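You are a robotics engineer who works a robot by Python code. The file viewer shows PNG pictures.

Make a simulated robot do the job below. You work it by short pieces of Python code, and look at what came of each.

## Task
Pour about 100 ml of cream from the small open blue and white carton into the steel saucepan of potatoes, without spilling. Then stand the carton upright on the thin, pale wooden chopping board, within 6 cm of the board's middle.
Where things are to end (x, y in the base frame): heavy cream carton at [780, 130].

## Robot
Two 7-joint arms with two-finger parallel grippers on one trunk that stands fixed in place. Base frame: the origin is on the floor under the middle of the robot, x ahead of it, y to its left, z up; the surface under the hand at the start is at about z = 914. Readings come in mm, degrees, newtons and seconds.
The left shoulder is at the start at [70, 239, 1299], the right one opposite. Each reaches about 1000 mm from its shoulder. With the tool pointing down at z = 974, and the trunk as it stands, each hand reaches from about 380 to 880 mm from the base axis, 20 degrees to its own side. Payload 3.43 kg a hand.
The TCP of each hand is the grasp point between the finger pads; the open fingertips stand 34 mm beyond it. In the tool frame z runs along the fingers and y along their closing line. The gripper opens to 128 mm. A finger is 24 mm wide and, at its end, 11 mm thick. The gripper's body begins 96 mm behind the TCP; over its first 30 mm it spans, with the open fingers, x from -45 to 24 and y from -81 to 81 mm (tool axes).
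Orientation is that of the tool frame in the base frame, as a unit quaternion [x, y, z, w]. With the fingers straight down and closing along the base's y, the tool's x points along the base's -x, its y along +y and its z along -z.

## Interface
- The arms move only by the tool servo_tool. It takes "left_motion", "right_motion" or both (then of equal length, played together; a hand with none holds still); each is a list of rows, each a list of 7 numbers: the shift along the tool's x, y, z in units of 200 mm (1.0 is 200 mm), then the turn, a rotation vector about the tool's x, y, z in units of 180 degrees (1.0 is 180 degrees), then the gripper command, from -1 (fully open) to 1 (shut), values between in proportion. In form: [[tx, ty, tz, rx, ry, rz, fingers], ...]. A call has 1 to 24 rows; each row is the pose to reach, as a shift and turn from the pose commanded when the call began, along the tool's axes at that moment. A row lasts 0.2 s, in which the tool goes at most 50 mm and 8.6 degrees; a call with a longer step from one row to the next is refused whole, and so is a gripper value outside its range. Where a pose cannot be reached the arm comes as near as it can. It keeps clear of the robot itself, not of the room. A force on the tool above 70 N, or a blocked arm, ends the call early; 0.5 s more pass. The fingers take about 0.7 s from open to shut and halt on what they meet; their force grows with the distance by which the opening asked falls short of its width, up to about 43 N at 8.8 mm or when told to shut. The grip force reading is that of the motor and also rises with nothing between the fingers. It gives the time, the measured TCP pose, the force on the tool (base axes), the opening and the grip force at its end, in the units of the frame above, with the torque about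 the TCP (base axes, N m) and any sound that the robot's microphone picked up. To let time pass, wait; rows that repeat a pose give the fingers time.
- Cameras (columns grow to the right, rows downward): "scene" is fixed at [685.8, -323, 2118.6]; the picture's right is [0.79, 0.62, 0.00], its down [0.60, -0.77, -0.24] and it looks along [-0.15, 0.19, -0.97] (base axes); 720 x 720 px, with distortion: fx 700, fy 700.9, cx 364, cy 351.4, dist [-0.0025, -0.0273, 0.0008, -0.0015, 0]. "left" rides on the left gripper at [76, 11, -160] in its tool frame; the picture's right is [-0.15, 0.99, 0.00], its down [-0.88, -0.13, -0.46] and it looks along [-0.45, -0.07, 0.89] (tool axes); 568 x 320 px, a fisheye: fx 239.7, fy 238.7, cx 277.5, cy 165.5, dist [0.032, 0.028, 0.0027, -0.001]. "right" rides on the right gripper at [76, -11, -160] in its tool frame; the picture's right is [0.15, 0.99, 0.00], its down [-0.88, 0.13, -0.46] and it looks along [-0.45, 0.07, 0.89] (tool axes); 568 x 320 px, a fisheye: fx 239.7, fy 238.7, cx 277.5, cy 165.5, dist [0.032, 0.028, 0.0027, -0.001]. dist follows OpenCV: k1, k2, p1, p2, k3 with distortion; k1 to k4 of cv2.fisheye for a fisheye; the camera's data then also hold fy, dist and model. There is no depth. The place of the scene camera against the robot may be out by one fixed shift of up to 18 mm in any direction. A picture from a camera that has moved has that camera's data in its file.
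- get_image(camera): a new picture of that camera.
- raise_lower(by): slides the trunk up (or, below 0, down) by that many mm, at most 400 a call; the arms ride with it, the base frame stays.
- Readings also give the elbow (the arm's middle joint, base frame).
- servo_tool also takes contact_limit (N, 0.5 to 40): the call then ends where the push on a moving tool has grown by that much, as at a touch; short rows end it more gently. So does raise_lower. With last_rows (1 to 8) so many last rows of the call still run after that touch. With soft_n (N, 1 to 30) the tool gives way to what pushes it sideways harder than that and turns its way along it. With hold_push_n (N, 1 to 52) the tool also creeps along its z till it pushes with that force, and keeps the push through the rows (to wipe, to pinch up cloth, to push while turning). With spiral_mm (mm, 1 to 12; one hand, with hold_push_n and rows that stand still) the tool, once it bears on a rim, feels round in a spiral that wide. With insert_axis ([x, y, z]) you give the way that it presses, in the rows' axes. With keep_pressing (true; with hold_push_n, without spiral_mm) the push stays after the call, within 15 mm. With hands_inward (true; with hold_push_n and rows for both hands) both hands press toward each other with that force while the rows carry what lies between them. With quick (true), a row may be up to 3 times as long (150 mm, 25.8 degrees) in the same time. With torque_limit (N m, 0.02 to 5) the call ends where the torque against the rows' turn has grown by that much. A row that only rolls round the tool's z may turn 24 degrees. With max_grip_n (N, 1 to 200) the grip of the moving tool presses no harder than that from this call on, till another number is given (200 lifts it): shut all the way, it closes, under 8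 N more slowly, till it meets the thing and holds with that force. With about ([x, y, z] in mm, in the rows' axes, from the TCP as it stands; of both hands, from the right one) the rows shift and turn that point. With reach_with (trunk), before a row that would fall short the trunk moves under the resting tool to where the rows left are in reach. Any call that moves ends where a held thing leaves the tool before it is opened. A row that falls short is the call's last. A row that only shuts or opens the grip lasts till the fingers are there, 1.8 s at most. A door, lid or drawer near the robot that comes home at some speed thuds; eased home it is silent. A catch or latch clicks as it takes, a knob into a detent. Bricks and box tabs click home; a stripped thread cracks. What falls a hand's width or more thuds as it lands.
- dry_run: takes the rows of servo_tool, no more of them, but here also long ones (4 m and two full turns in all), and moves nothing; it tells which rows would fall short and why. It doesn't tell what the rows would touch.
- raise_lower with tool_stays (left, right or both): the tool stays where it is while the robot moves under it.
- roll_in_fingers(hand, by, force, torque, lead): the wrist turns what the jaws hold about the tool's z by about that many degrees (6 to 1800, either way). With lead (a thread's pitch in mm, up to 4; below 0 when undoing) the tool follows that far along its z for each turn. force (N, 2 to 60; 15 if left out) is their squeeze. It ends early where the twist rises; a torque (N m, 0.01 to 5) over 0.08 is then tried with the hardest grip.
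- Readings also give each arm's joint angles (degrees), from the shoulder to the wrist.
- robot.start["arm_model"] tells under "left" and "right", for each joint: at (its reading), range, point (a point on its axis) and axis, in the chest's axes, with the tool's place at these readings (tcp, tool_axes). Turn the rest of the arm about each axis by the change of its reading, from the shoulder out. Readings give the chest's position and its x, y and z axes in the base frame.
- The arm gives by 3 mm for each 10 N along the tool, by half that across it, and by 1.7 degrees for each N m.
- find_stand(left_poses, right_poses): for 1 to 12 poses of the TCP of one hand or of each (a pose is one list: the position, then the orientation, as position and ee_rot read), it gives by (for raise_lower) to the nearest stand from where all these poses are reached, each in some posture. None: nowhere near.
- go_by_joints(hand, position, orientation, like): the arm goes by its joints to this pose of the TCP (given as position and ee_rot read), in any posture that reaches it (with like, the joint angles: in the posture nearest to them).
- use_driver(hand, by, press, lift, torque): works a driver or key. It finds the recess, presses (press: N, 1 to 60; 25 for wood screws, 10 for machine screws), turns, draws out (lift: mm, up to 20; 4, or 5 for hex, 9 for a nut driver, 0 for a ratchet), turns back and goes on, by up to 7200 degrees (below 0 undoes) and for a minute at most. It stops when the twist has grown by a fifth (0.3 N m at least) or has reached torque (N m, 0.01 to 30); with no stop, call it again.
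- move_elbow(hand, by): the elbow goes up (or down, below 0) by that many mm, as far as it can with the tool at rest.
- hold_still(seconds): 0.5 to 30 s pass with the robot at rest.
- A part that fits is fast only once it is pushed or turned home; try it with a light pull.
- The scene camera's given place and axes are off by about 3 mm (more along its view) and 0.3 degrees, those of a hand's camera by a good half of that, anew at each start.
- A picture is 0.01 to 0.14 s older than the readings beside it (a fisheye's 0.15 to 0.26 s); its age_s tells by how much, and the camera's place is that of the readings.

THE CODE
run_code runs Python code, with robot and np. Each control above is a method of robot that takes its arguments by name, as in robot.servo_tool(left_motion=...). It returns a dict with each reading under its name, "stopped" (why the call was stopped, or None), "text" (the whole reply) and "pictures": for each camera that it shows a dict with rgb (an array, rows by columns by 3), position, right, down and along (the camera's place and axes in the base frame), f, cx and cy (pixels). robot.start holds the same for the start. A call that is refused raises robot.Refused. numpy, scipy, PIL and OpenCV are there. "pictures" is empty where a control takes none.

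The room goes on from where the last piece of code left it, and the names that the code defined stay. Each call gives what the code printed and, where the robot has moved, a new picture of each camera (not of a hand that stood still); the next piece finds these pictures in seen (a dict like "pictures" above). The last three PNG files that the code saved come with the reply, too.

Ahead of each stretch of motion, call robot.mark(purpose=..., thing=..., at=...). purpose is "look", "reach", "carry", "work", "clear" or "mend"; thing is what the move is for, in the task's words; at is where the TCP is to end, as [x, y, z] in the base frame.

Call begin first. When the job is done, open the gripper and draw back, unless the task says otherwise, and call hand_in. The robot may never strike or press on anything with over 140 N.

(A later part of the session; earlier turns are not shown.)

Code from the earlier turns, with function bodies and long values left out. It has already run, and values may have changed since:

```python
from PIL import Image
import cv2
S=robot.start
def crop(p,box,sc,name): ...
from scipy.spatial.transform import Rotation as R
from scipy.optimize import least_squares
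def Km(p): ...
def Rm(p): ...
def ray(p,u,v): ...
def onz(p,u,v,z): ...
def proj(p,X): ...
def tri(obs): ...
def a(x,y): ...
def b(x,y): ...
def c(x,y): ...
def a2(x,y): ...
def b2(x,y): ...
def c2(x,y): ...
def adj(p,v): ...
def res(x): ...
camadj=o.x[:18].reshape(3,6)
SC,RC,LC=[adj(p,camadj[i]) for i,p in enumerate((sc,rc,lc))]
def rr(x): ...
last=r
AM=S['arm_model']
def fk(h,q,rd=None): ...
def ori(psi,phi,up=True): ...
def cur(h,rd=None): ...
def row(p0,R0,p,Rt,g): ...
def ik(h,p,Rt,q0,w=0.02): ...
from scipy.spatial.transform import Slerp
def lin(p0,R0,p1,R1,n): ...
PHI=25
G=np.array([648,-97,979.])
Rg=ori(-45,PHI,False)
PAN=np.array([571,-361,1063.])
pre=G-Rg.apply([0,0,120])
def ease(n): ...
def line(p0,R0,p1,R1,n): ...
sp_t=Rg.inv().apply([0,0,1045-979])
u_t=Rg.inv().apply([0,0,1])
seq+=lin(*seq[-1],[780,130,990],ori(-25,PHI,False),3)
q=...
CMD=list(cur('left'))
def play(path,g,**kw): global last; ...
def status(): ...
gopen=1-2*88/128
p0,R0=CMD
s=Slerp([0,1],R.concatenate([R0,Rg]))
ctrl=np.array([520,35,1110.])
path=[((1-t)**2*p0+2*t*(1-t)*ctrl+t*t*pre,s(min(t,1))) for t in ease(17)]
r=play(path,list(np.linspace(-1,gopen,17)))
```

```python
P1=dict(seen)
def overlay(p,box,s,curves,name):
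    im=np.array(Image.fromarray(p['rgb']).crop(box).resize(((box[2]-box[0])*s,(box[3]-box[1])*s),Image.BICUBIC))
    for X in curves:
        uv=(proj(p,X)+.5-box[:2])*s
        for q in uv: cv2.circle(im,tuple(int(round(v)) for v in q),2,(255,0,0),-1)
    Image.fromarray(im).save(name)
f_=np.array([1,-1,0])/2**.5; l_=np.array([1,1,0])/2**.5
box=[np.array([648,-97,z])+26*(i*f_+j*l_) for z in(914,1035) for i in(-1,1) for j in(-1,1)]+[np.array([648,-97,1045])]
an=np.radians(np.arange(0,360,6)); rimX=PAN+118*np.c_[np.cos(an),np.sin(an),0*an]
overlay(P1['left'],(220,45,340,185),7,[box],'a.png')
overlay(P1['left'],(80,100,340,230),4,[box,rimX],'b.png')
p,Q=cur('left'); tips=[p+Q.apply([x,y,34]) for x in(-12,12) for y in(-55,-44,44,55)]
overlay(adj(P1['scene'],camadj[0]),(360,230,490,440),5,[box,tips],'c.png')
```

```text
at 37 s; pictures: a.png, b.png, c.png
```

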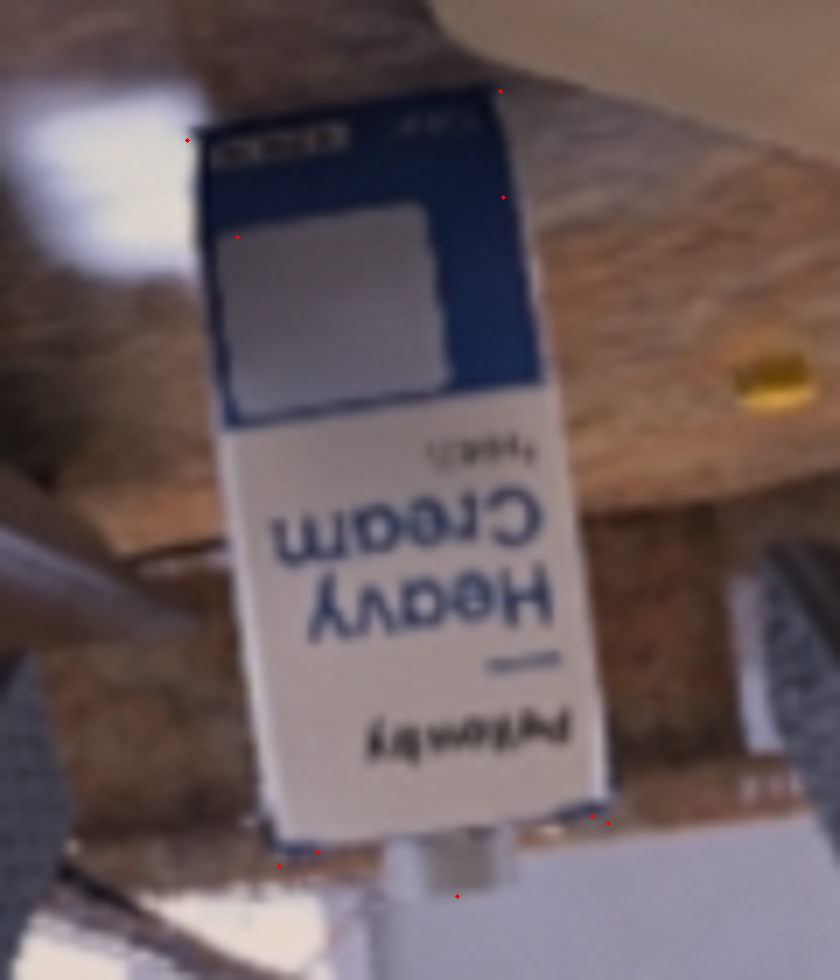

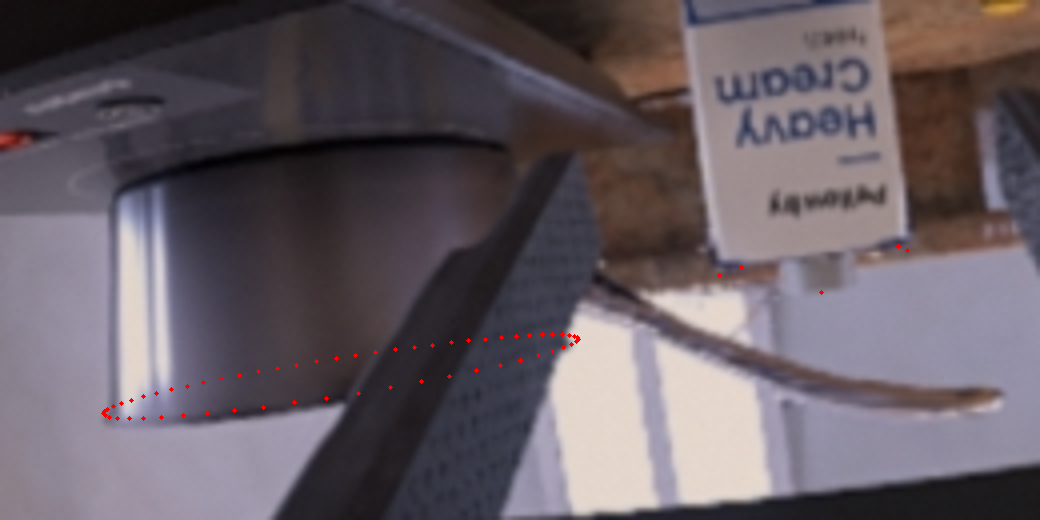

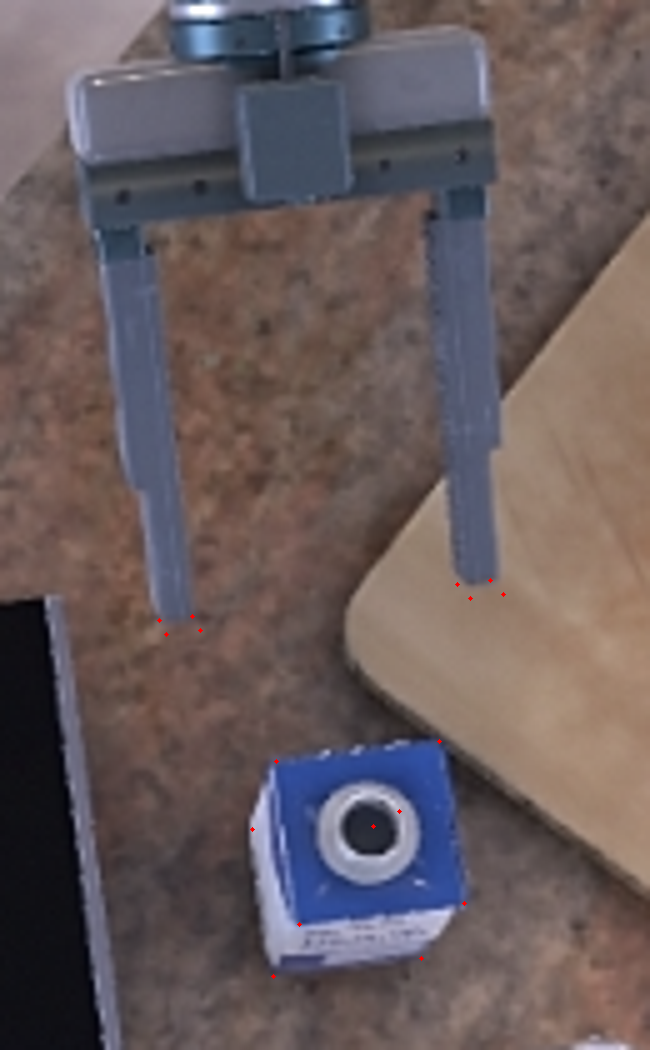

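```python
print('handle end',tri([(SC,*a2(935,345)),(P1['left'],80+1002/4-.5,100+400/4-.5)]))
robot.mark(purpose='reach',thing='cream carton',at=G.tolist())
Gc=G+[-0.5,-0.8,1.0]
r=play(line(CMD[0],CMD[1],Gc,Rg,8),gopen); print(r['left_position'],r['left_force'])
if not r['stopped']:
    r=play([(Gc,Rg)]*2,1,max_grip_n=12); status()
```

```text
handle end (array([ 758.22, -117.34, 1103.95]), [array([-0.5,  0.2]), array([0.5, 0. ])])
[646.2, -95.8, 981.9] [-0.1, 1.0, 0.1]
time_s: 42.6
left_position: [646.4, -95.7, 981.7]
left_ee_rot: [0.323, 0.779, -0.206, 0.497]
left_force: [1.6, 0.3, 1.3]
left_mean force: [0.32, -0.07, 0.16]
left_torque: [0.0, -0.05, -0.03]
left_opening: 55.4
left_grasp_force: 11.4
left_joint angles: [69.5, 23.9, -98.8, 108.0, 2.4, -43.1, 77.4]
left_elbow: [448.0, 384.1, 1153.1]
right_position: [369.4, -244.9, 1408.1]
right_ee_rot: [0.0, 1.0, 0.001, -0.001]
right_force: [0.2, 0.1, -0.2]
right_mean force: [-0.06, -0.04, 0.0]
right_torque: [0.01, -0.01, 0.03]
right_opening: 128.0
right_grasp_force: 0.0
right_joint angles: [123.6, 47.7, -68.5, 118.6, -43.8, 115.1, -93.7]
right_elbow: [323.8, -535.9, 1481.7]
left joints allow a turn about the tool's z of: [310.0, -190.0]
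trunk travel left (down, up): [-779.0, 161.0]
chest position: [5.6, -0.8, 1299.6]
chest axes: [[1.0, 0.0, -0.0039], [0.0, 1.0, 0.0008], [0.0039, -0.0008, 1.0]]
err [-1.1  2.1  1.7] [-0.05 -0.06 -0.04]
at 43 s; pictures: scene, left
```

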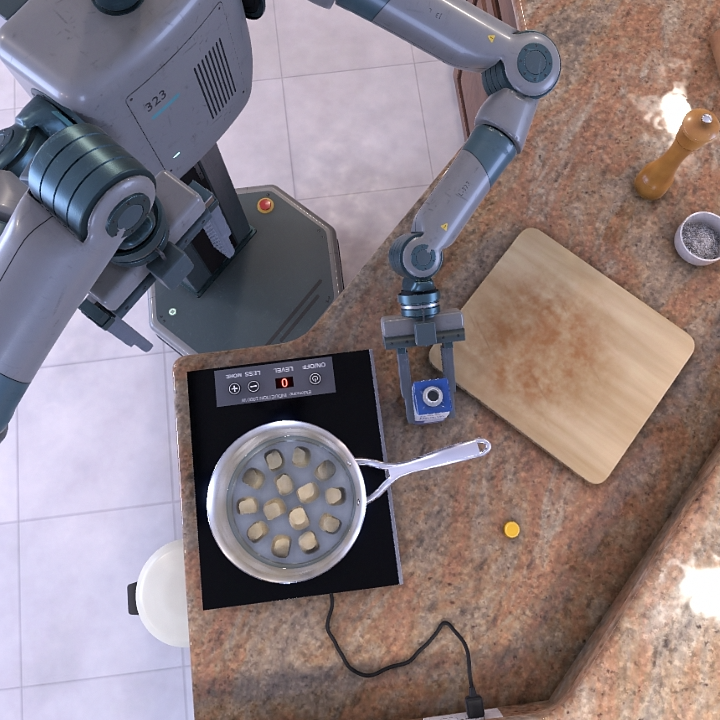

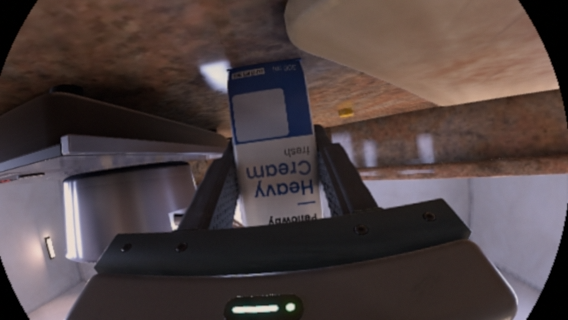

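```python
P2=dict(seen)
pg,Qg=cur('left')
sp_t=Qg.inv().apply(np.array([647.3,-97.3,1044.5])-pg); u_t=Qg.inv().apply([0,0,1]); base_t=Qg.inv().apply(np.array([647.3,-97.3,914])-pg)
def bez(C,t):
    C=[np.array(c,float) for c in C]
    while len(C)>1: C=[(1-t)*C[i]+t*C[i+1] for i in range(len(C)-1)]
    return C[0]
def bezpath(C,R0,R1,n):
    ts=np.linspace(0,1,400); X=np.array([bez(C,t) for t in ts]); L=np.r_[0,np.cumsum(np.linalg.norm(np.diff(X,axis=0),axis=1))]
    s=Slerp([0,1],R.concatenate([R0,R1]))
    return [(bez(C,np.interp(e*L[-1],L,ts)),s(min(e,1))) for e in ease(n)]
Rp=ori(-50,PHI,False)
over=np.array([595,-335,1178.])
p0=CMD[0]
path=bezpath([p0,p0+[0,0,150],p0+[-5,5,225],[615,-170,1185],over],CMD[1],Rp,20)
for p,Q in path: print(p.round())
robot.mark(purpose='carry',thing='cream carton',at=over.tolist())
r=play(path,1); status()
r=robot.hold_still(seconds=20); print(r['left_mean force']); W0=[(20,r['left_mean force'][2])]
```

```text
[647. -98. 983.]
[647. -98. 991.]
[ 647.  -98. 1005.]
[ 647.  -98. 1022.]
[ 647.  -98. 1044.]
[ 646.  -99. 1068.]
[ 645. -100. 1095.]
[ 643. -105. 1123.]
[ 639. -116. 1150.]
[ 632. -137. 1171.]
[ 625. -165. 1180.]
[ 618. -193. 1183.]
[ 612. -222. 1184.]
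[ 608. -248. 1183.]
[ 604. -272. 1181.]
[ 601. -293. 1180.]
[ 598. -310. 1179.]
[ 596. -324. 1179.]
[ 595. -332. 1178.]
[ 595. -335. 1178.]
time_s: 47.1
left_position: [593.0, -334.3, 1178.9]
left_ee_rot: [0.355, 0.765, -0.227, 0.487]
left_force: [-1.1, 0.4, -2.1]
left_torque: [-0.01, 0.0, 0.03]
left_opening: 55.4
left_grasp_force: 11.1
left_joint angles: [91.5, -5.5, -94.3, 97.4, 28.3, -54.7, 77.3]
left_elbow: [492.2, 166.2, 1311.6]
right_position: [369.4, -245.2, 1408.0]
right_ee_rot: [0.0, 1.0, 0.001, -0.001]
right_force: [-0.3, 0.6, -1.0]
right_torque: [0.0, -0.03, 0.0]
right_opening: 128.0
right_grasp_force: 0.0
right_joint angles: [123.6, 47.5, -68.6, 118.6, -43.8, 114.9, -93.5]
right_elbow: [321.2, -536.5, 1480.6]
left joints allow a turn about the tool's z of: [110.0, -130.0]
trunk travel left (down, up): [-779.0, 161.0]
chest position: [5.4, -2.7, 1299.2]
chest axes: [[1.0, 0.0, -0.004], [0.0, 1.0, 0.002], [0.004, -0.002, 1.0]]
err [-2.   0.7  0.9] [-0.06  0.07  0.16]
[-0.02, 0.08, -2.65]
at 67 s; pictures: scene, left
```

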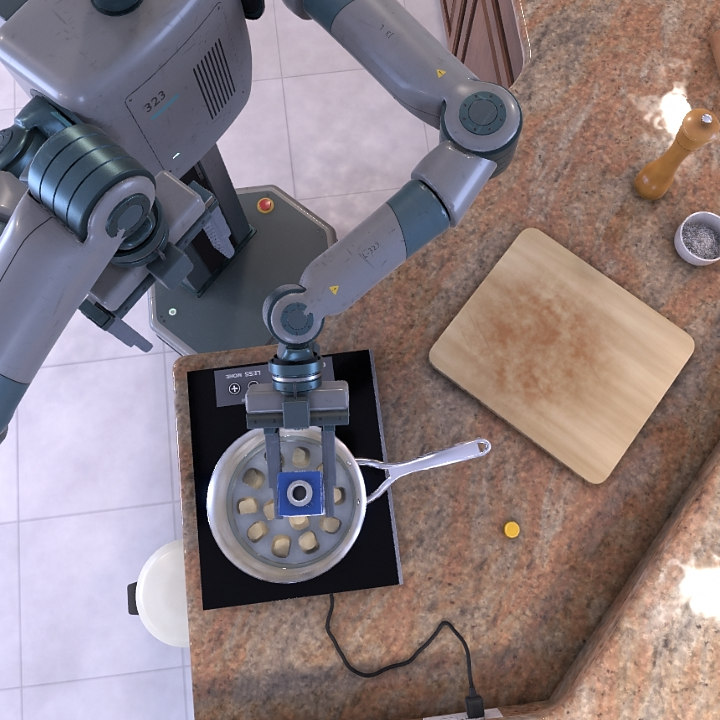

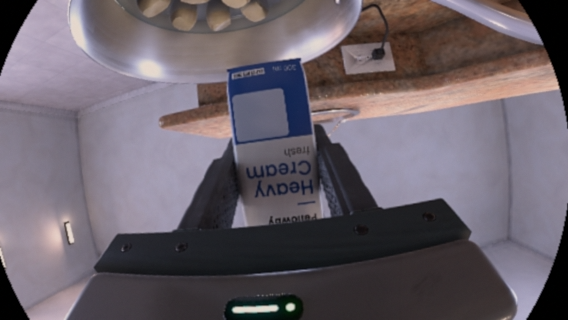

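```python
P3=dict(seen); P3['right']=robot.get_image(camera='right')['pictures']['right']
crop(P3['scene'],(260,455,340,535),10,'a.png')
crop(P3['right'],(150,80,350,240),5,'b.png')
Image.fromarray(P3['left']['rgb']).crop((215,45,325,125)).resize((880,640),Image.BICUBIC).rotate(180).save('c.png')
f_t=Qg.inv().apply(f_); l_t=Qg.inv().apply(l_)
def cavity(w=49,h=117,cyl=False):
    g=np.arange(-w/2+.5,w/2,1.); X,Y,Z=np.meshgrid(g,g,np.arange(1.5,h+1,1.)); m=np.ones(X.shape,bool) if not cyl else X**2+Y**2<(w/2)**2
    return base_t+np.outer(X[m],f_t)+np.outer(Y[m],l_t)+np.outer(Z[m],u_t)
CAV=cavity(); print(len(CAV)/1000)
def lip(Q,rs=8):
    u=Q.apply(u_t); d=np.array([0,0,-1])+u*u[2]; d/=max(np.linalg.norm(d),1e-6); return Q.apply(sp_t)+rs*d
def keep(Q,C=CAV): return (Q.apply(C)[:,2]<lip(Q)[2]).sum()/1000
def boxpts(x,y,z,n=8): return np.array(np.meshgrid(np.linspace(*x,n),np.linspace(*y,n),np.linspace(*z,n))).reshape(3,-1).T
cp=boxpts((-26,26),(-28,28),(0,121),12)
parts={'carton':base_t+cp@np.array([f_t,l_t,u_t]),'fing':np.r_[boxpts((-12,12),(27,46),(-96,34)),boxpts((-12,12),(-46,-27),(-96,34))],'body':boxpts((-45,30),(-81,81),(-150,-96)),'cam':boxpts((50,105),(-20,40),(-190,-140))}
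def clear(p,Q):
    o={}
    for k,X in parts.items():
        W=p+Q.apply(X); rr=np.linalg.norm(W[:,:2]-PAN[:2],axis=1); o[k]=round(float(np.hypot(rr-113,W[:,2]-1064).min()))
    return o
def pourpose(rho):
    Q=Rp*R.from_rotvec([0,0,np.radians(rho)]); u=Q.apply(u_t)
    lipxy=PAN[:2]+np.array([8,3.])
    p=np.r_[lipxy-lip(Q)[:2],1112+66*u[2]]
    w=min(1,rho/50); w=w*w*(3-2*w)
    p[:2]=w*p[:2]+(1-w)*over[:2]
    return p,Q
for rho in (0,20,40,50,60,65,70,75,80,85,88,90,92,94,96,98,100,105):
    p,Q=pourpose(rho); print(rho,np.degrees(np.arccos(Q.apply(u_t)[2])).round(1),p.round(),(p+lip(Q)).round(),keep(Q),clear(p,Q))
print(robot.dry_run(left_motion=[row(*CMD,*pourpose(x),1) for x in np.linspace(5,110,22)])['text'])
```

```text
280.917
0 0.1 [ 595. -335. 1178.] [ 601. -342. 1241.] 280.917 {'carton': 64, 'fing': 93, 'body': 127, 'cam': 101}
20 18.1 [ 597. -337. 1175.] [ 575. -355. 1232.] 280.917 {'carton': 61, 'fing': 103, 'body': 101, 'cam': 101}
40 36.1 [ 614. -334. 1165.] [ 577. -358. 1211.] 276.727 {'carton': 48, 'fing': 92, 'body': 74, 'cam': 108}
50 45.0 [ 623. -332. 1159.] [ 579. -358. 1197.] 271.156 {'carton': 35, 'fing': 77, 'body': 61, 'cam': 114}
60 53.9 [ 628. -332. 1151.] [ 579. -358. 1181.] 262.729 {'carton': 23, 'fing': 64, 'body': 51, 'cam': 117}
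65 58.3 [ 631. -332. 1147.] [ 579. -358. 1172.] 256.834 {'carton': 18, 'fing': 57, 'body': 46, 'cam': 117}
70 62.7 [ 633. -333. 1142.] [ 579. -358. 1163.] 249.172 {'carton': 16, 'fing': 50, 'body': 42, 'cam': 116}
75 67.0 [ 635. -334. 1138.] [ 579. -358. 1154.] 238.79 {'carton': 16, 'fing': 43, 'body': 39, 'cam': 115}
80 71.3 [ 637. -335. 1133.] [ 579. -358. 1145.] 223.883 {'carton': 17, 'fing': 37, 'body': 36, 'cam': 114}
85 75.5 [ 638. -336. 1128.] [ 579. -358. 1135.] 201.059 {'carton': 16, 'fing': 31, 'body': 32, 'cam': 113}
88 78.1 [ 639. -337. 1126.] [ 579. -358. 1130.] 183.419 {'carton': 16, 'fing': 28, 'body': 29, 'cam': 112}
90 79.7 [ 639. -338. 1124.] [ 579. -358. 1126.] 170.666 {'carton': 15, 'fing': 26, 'body': 27, 'cam': 111}
92 81.4 [ 639. -339. 1122.] [ 579. -358. 1122.] 157.589 {'carton': 14, 'fing': 24, 'body': 25, 'cam': 111}
94 83.1 [ 640. -339. 1120.] [ 579. -358. 1118.] 144.528 {'carton': 13, 'fing': 22, 'body': 23, 'cam': 110}
96 84.7 [ 640. -340. 1118.] [ 579. -358. 1115.] 131.48 {'carton': 13, 'fing': 21, 'body': 20, 'cam': 109}
98 86.3 [ 640. -341. 1116.] [ 579. -358. 1111.] 118.414 {'carton': 12, 'fing': 19, 'body': 18, 'cam': 109}
100 88.0 [ 640. -342. 1114.] [ 579. -358. 1107.] 105.329 {'carton': 11, 'fing': 18, 'body': 16, 'cam': 108}
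105 92.0 [ 640. -345. 1110.] [ 579. -358. 1098.] 72.331 {'carton': 10, 'fing': 15, 'body': 9, 'cam': 107}
every row is in reach
at 67 s; pictures: scene, a.png, b.png, c.png
```

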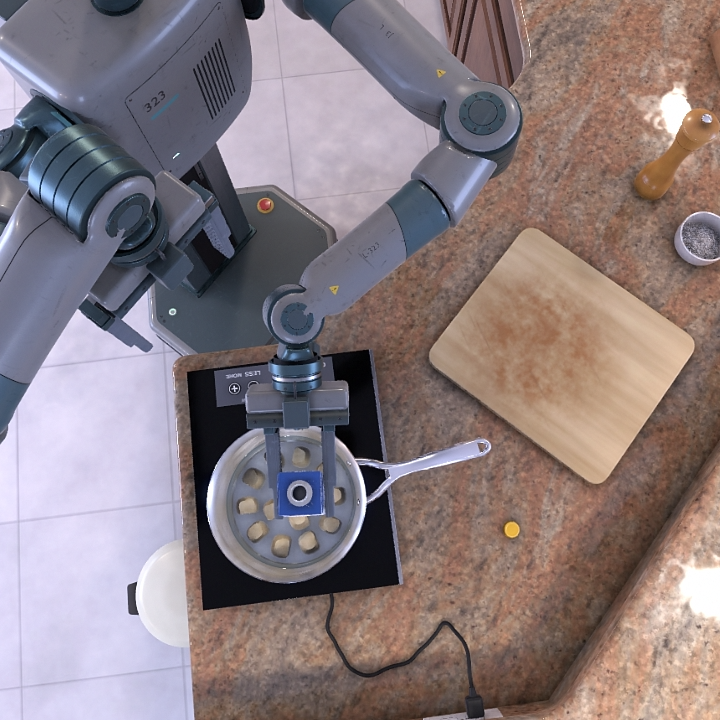

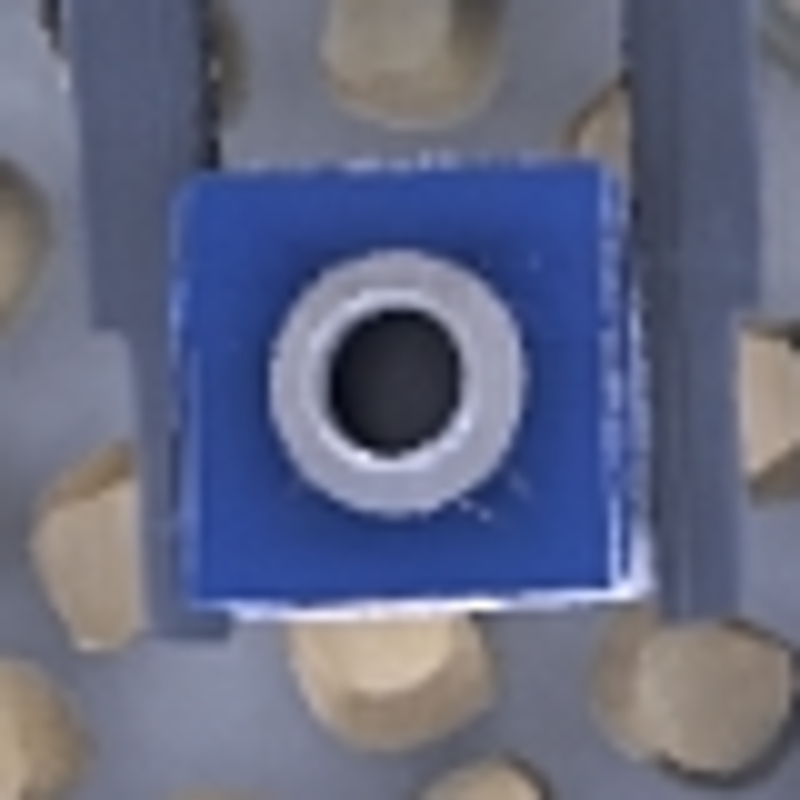

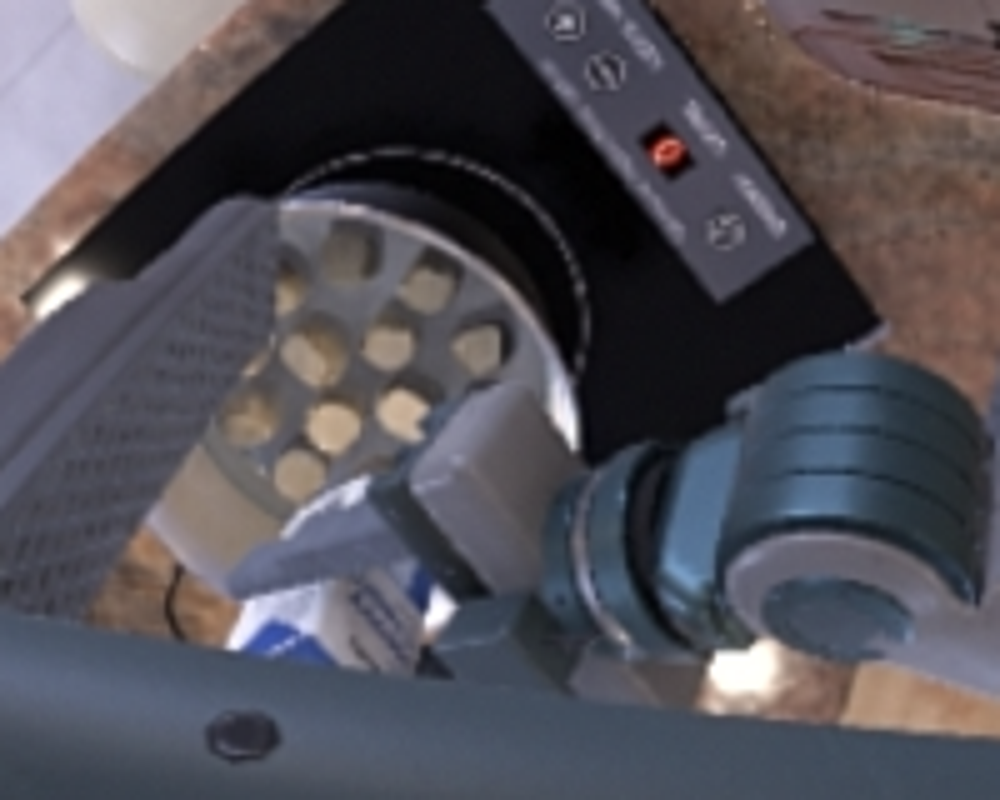

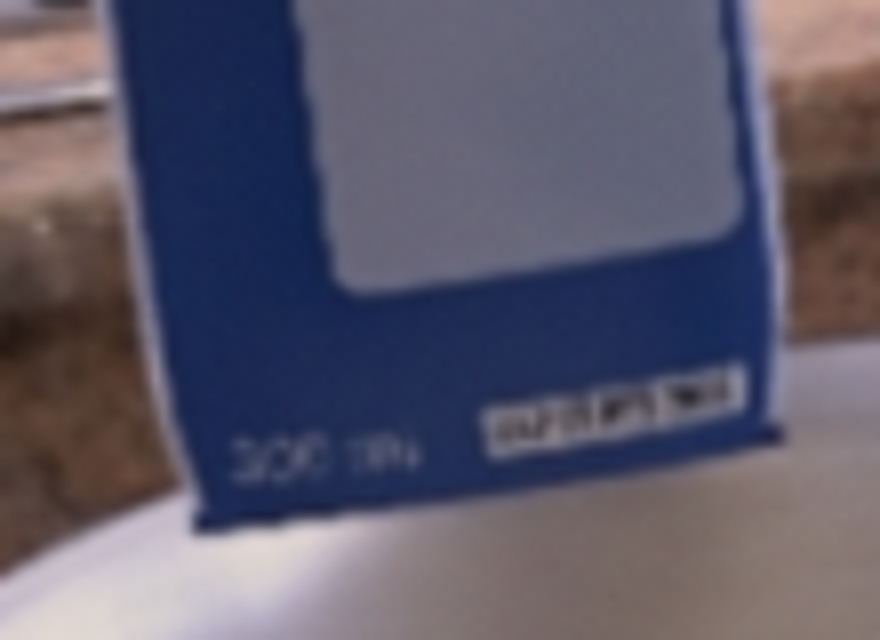

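```python
_pp=pourpose
def pourpose(rho):
    p,Q=_pp(rho); return p+[0,0,4*min(1,rho/50)],Q
def tilt(): 
    return float(np.degrees(np.arccos(cur('left')[1].apply(u_t)[2])))
def snap():
    s=robot.get_image(camera='scene')['pictures']['scene']; rr=robot.get_image(camera='right')['pictures']['right']
    A=Image.fromarray(s['rgb']).crop((200,415,390,590)).resize((570,525),Image.BICUBIC)
    B=Image.fromarray(rr['rgb']).crop((170,115,284,220)).resize((570,525),Image.BICUBIC)
    return np.hstack([A,B])
def weigh(s):
    global last
    last=robot.hold_still(seconds=s); w=-last['left_mean force'][2]; print('t',last['time_s'],'tilt %.1f'%tilt(),'hold',s,'W',w,last['left_mean force'],[ (k,v) for k,v in last.items() if 'sound' in k]); return w
robot.mark(purpose='work',thing='pour cream from the carton into the saucepan',at=pourpose(92)[0].tolist())
RHO=73
r=play([pourpose(RHO*e) for e in ease(20)],1); status(); print(tilt())
i1=snap(); weigh(8); i2=snap()
Image.fromarray(np.vstack([i1,i2])).save('a.png')
```

```text
time_s: 71.3
left_position: [633.3, -331.7, 1144.3]
left_ee_rot: [0.741, 0.403, 0.106, 0.527]
left_force: [-1.0, 0.8, -2.6]
left_torque: [0.01, 0.0, 0.01]
left_opening: 55.4
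left_grasp_force: 11.1
left_joint angles: [109.3, -12.0, -120.6, 90.9, 20.0, -36.6, 39.7]
left_elbow: [465.3, 120.6, 1417.2]
right_position: [369.5, -245.2, 1408.0]
right_ee_rot: [0.0, 1.0, 0.001, -0.001]
right_force: [0.1, -0.4, -0.4]
right_torque: [-0.03, -0.03, -0.01]
right_opening: 128.0
right_grasp_force: 0.0
right_joint angles: [123.6, 47.5, -68.6, 118.5, -43.8, 115.0, -93.5]
right_elbow: [322.0, -536.3, 1485.1]
left joints allow a turn about the tool's z of: [50.0, -210.0]
trunk travel left (down, up): [-779.0, 161.0]
chest position: [6.3, -2.7, 1298.5]
chest axes: [[1.0, 0.0, -0.0041], [0.0, 1.0, 0.0021], [0.0041, -0.0021, 1.0]]
err [-1.19  1.4   0.68] [-0.11  0.1  -0.02]
65.1198127875348
t 79.8 tilt 65.1 hold 8 W 2.64 [-0.03, 0.0, -2.64] []
at 80 s; pictures: scene, left, a.png
```

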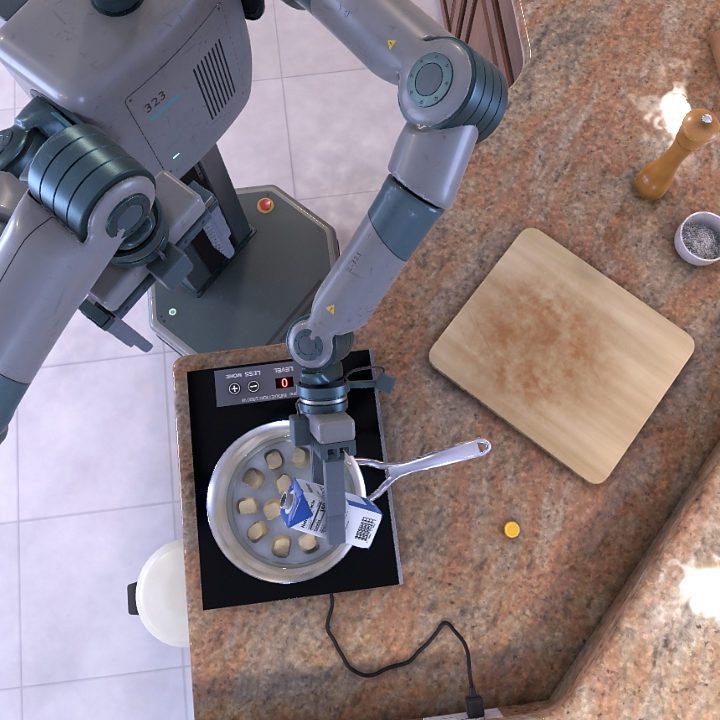

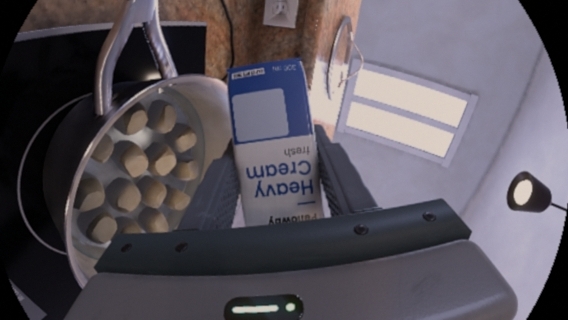

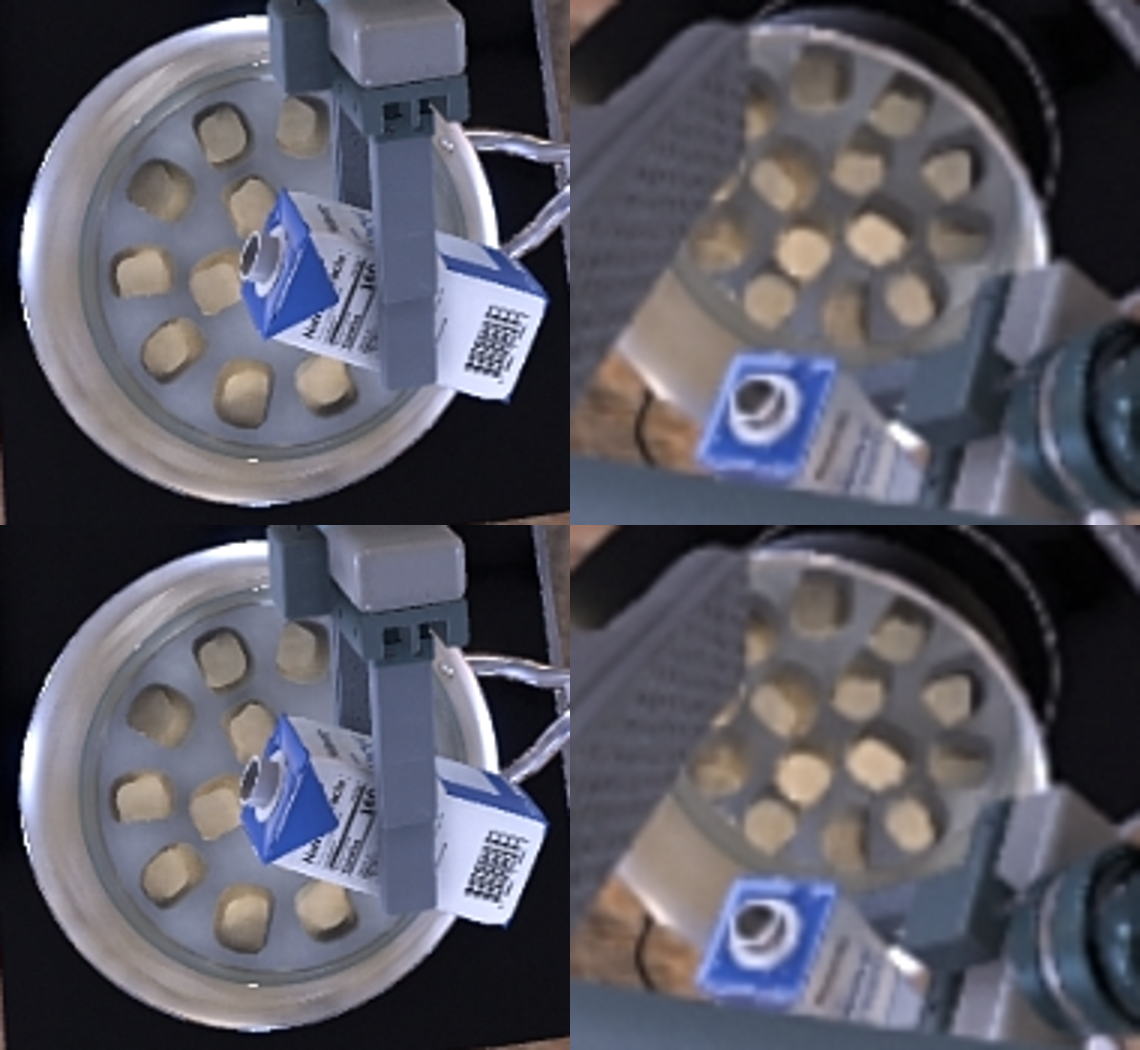

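```python
W0.append((8,-2.64))
def rollto(rho,n):
    global RHO
    r=play([pourpose(RHO+(rho-RHO)*e) for e in ease(n)],1); RHO=rho
    print('t',r['time_s'],'tilt %.1f'%tilt(),r['left_position'],[l for l in r['text'].split('\n') if 'sound' in l or 'hear' in l]); return r
rollto(86,7)
i1=snap(); weigh(2); i2=snap(); weigh(3); i3=snap(); weigh(8); i4=snap()
Image.fromarray(np.vstack([i1,i2])).save('a.png');Image.fromarray(np.vstack([i3,i4])).save('b.png')
```

```text
t 81.8 tilt 76.5 [638.2, -334.5, 1131.2] []
t 85.6 tilt 76.3 hold 2 W 2.61 [-0.11, -0.02, -2.61] []
t 90.4 tilt 76.3 hold 3 W 2.44 [-0.04, -0.17, -2.44] []
t 100.2 tilt 76.3 hold 8 W 2.47 [-0.04, 0.07, -2.47] []
at 102 s; pictures: scene, left, a.png, b.png
```

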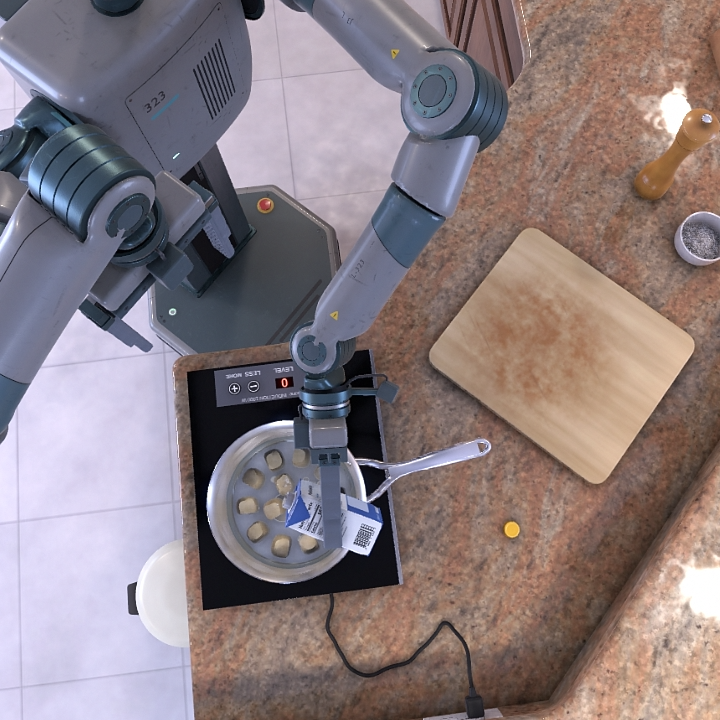

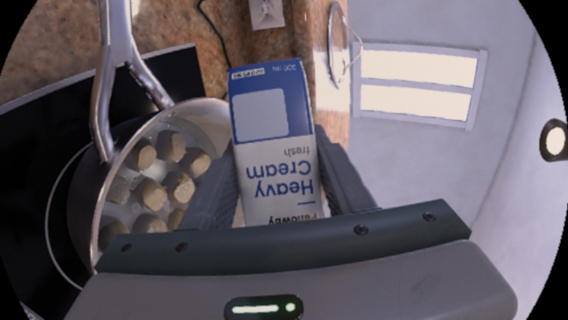

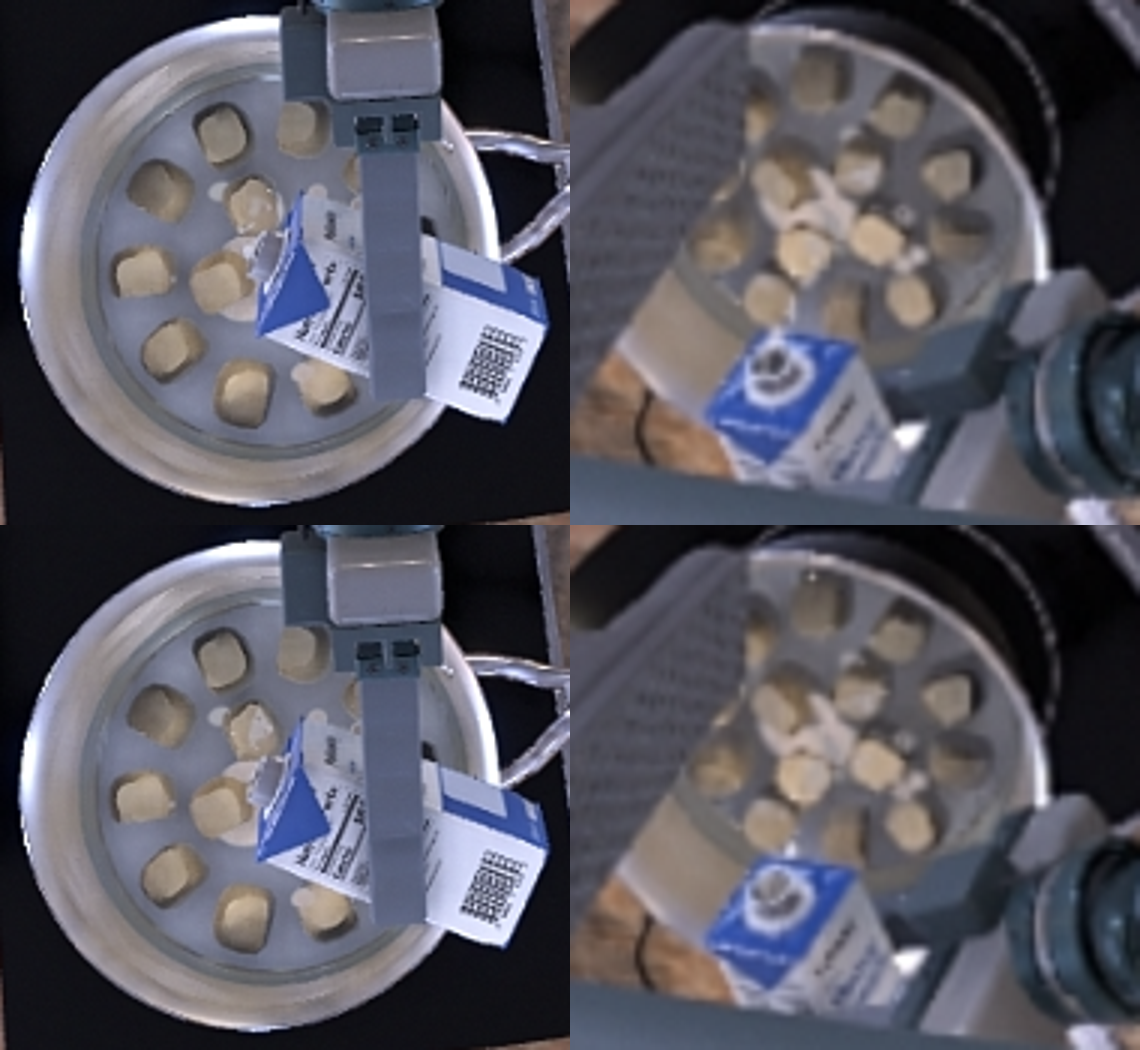

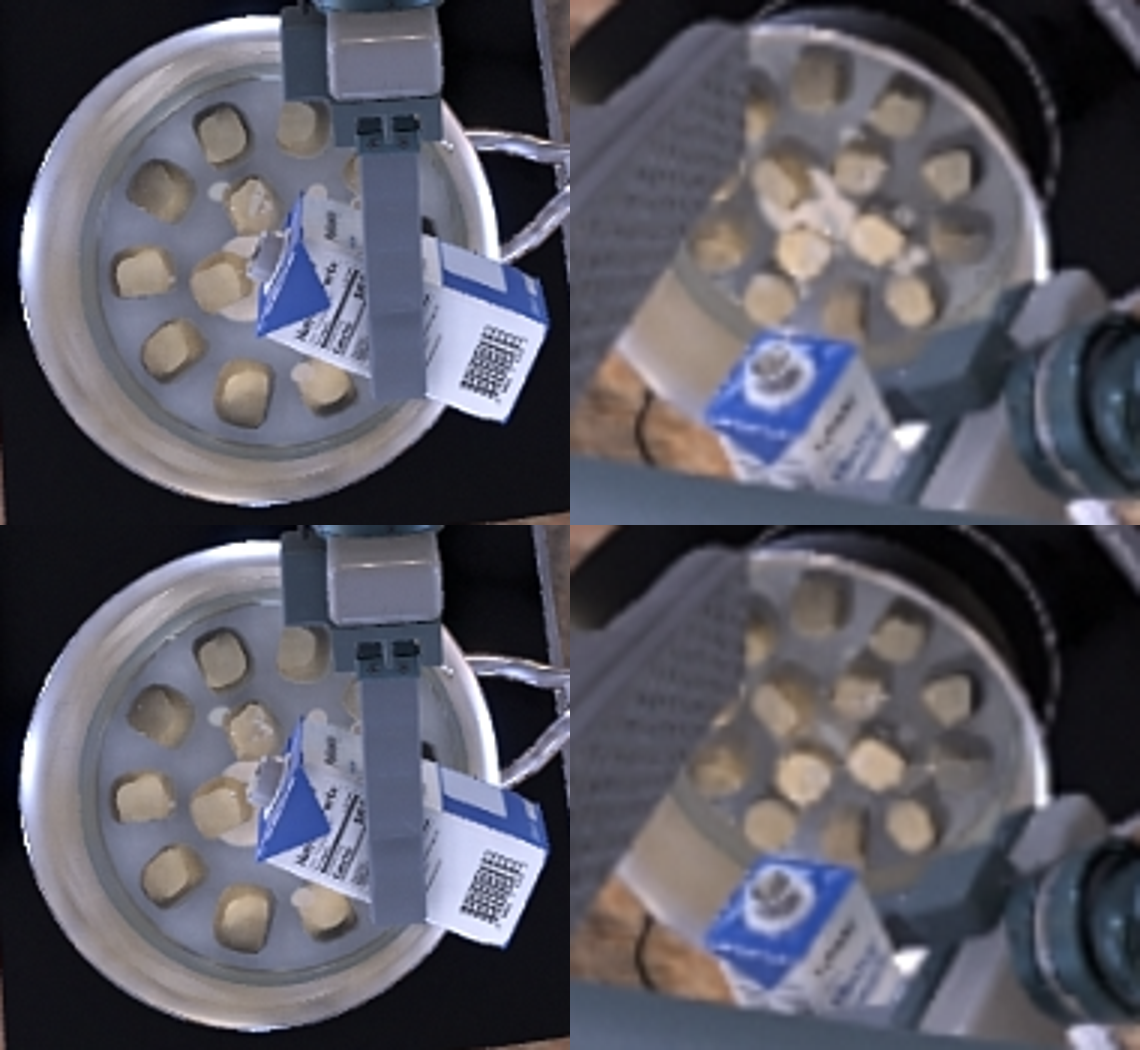

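```python
rollto(94,10)
i1=snap(); weigh(3); weigh(12); i2=snap()
Image.fromarray(np.vstack([i1,i2])).save('a.png')
```

```text
t 108.4 tilt 82.9 [639.5, -338.2, 1125.7] []
t 113.2 tilt 83.1 hold 3 W 2.03 [-0.14, 0.05, -2.03] []
t 125.6 tilt 83.1 hold 12 W 1.96 [0.07, 0.01, -1.96] []
at 127 s; pictures: scene, left, a.png
```

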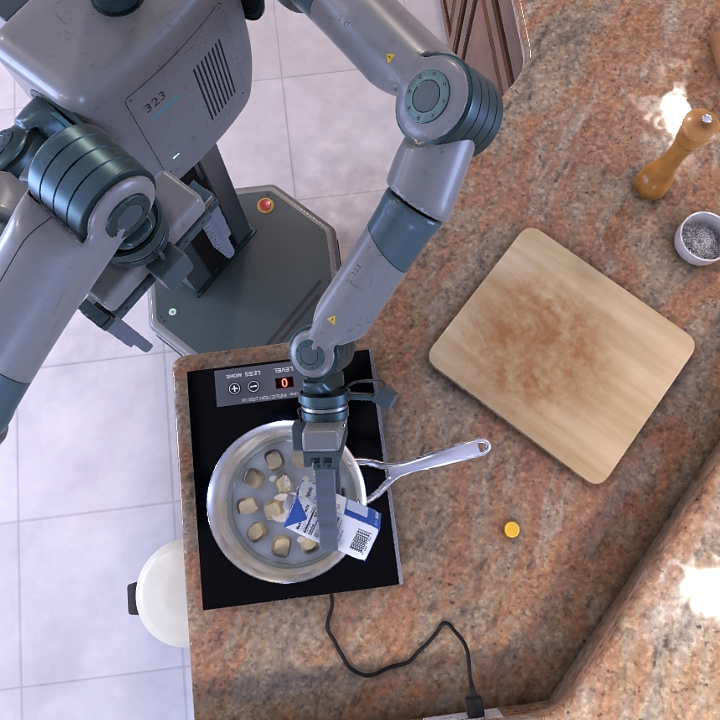

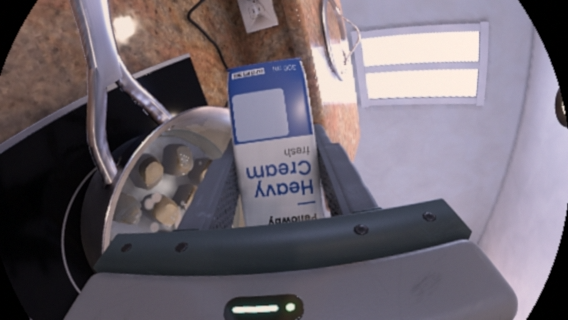

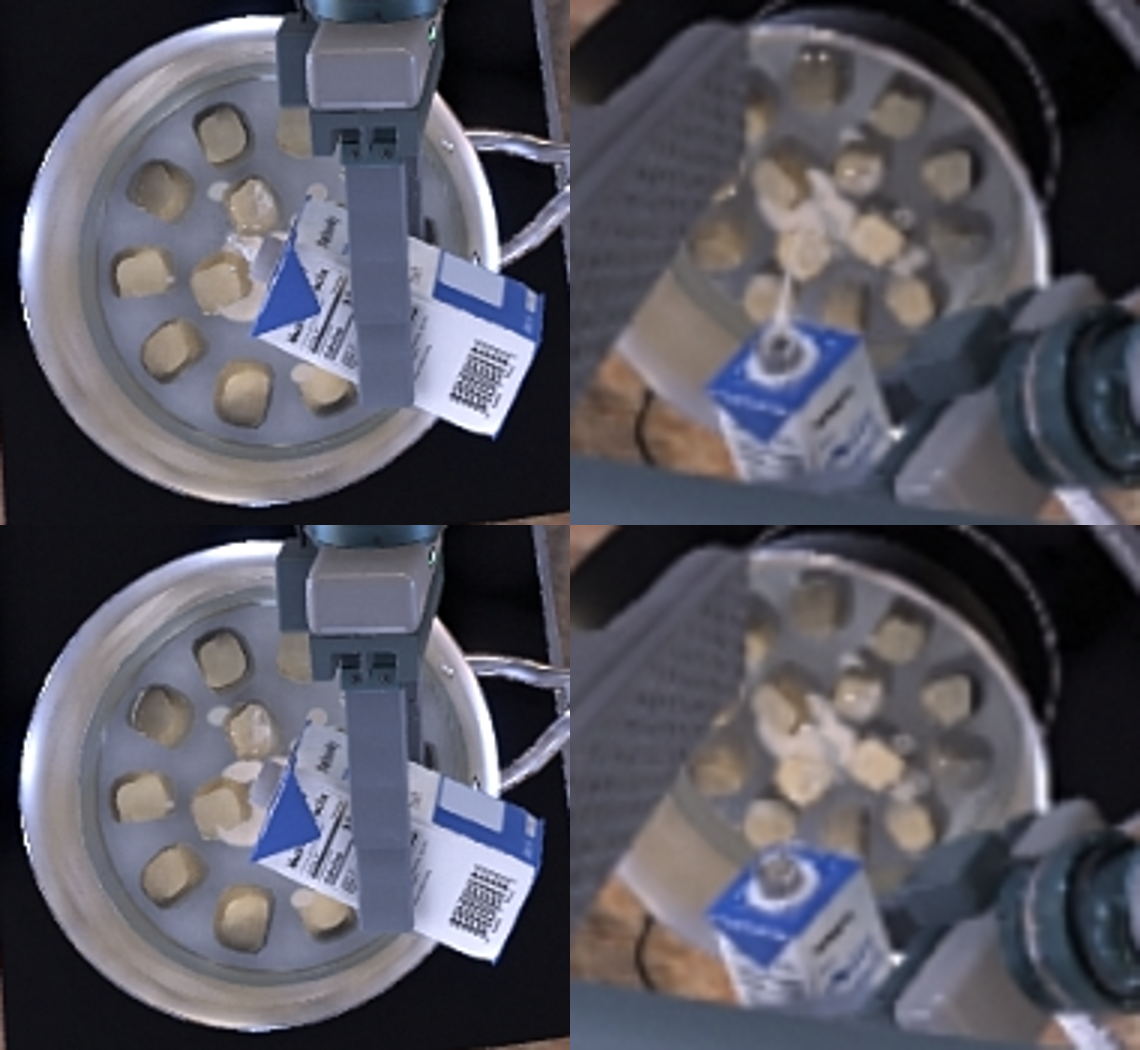

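```python
rollto(98.7,7)
i1=snap(); weigh(3); weigh(20); i2=snap()
Image.fromarray(np.vstack([i1,i2])).save('a.png')
```

```text
t 132.9 tilt 87.1 [639.3, -340.7, 1121.8] []
t 137.7 tilt 87.1 hold 3 W 1.65 [-0.03, 0.21, -1.65] []
t 158.1 tilt 87.1 hold 20 W 1.66 [-0.02, 0.02, -1.66] []
at 160 s; pictures: scene, left, a.png
```

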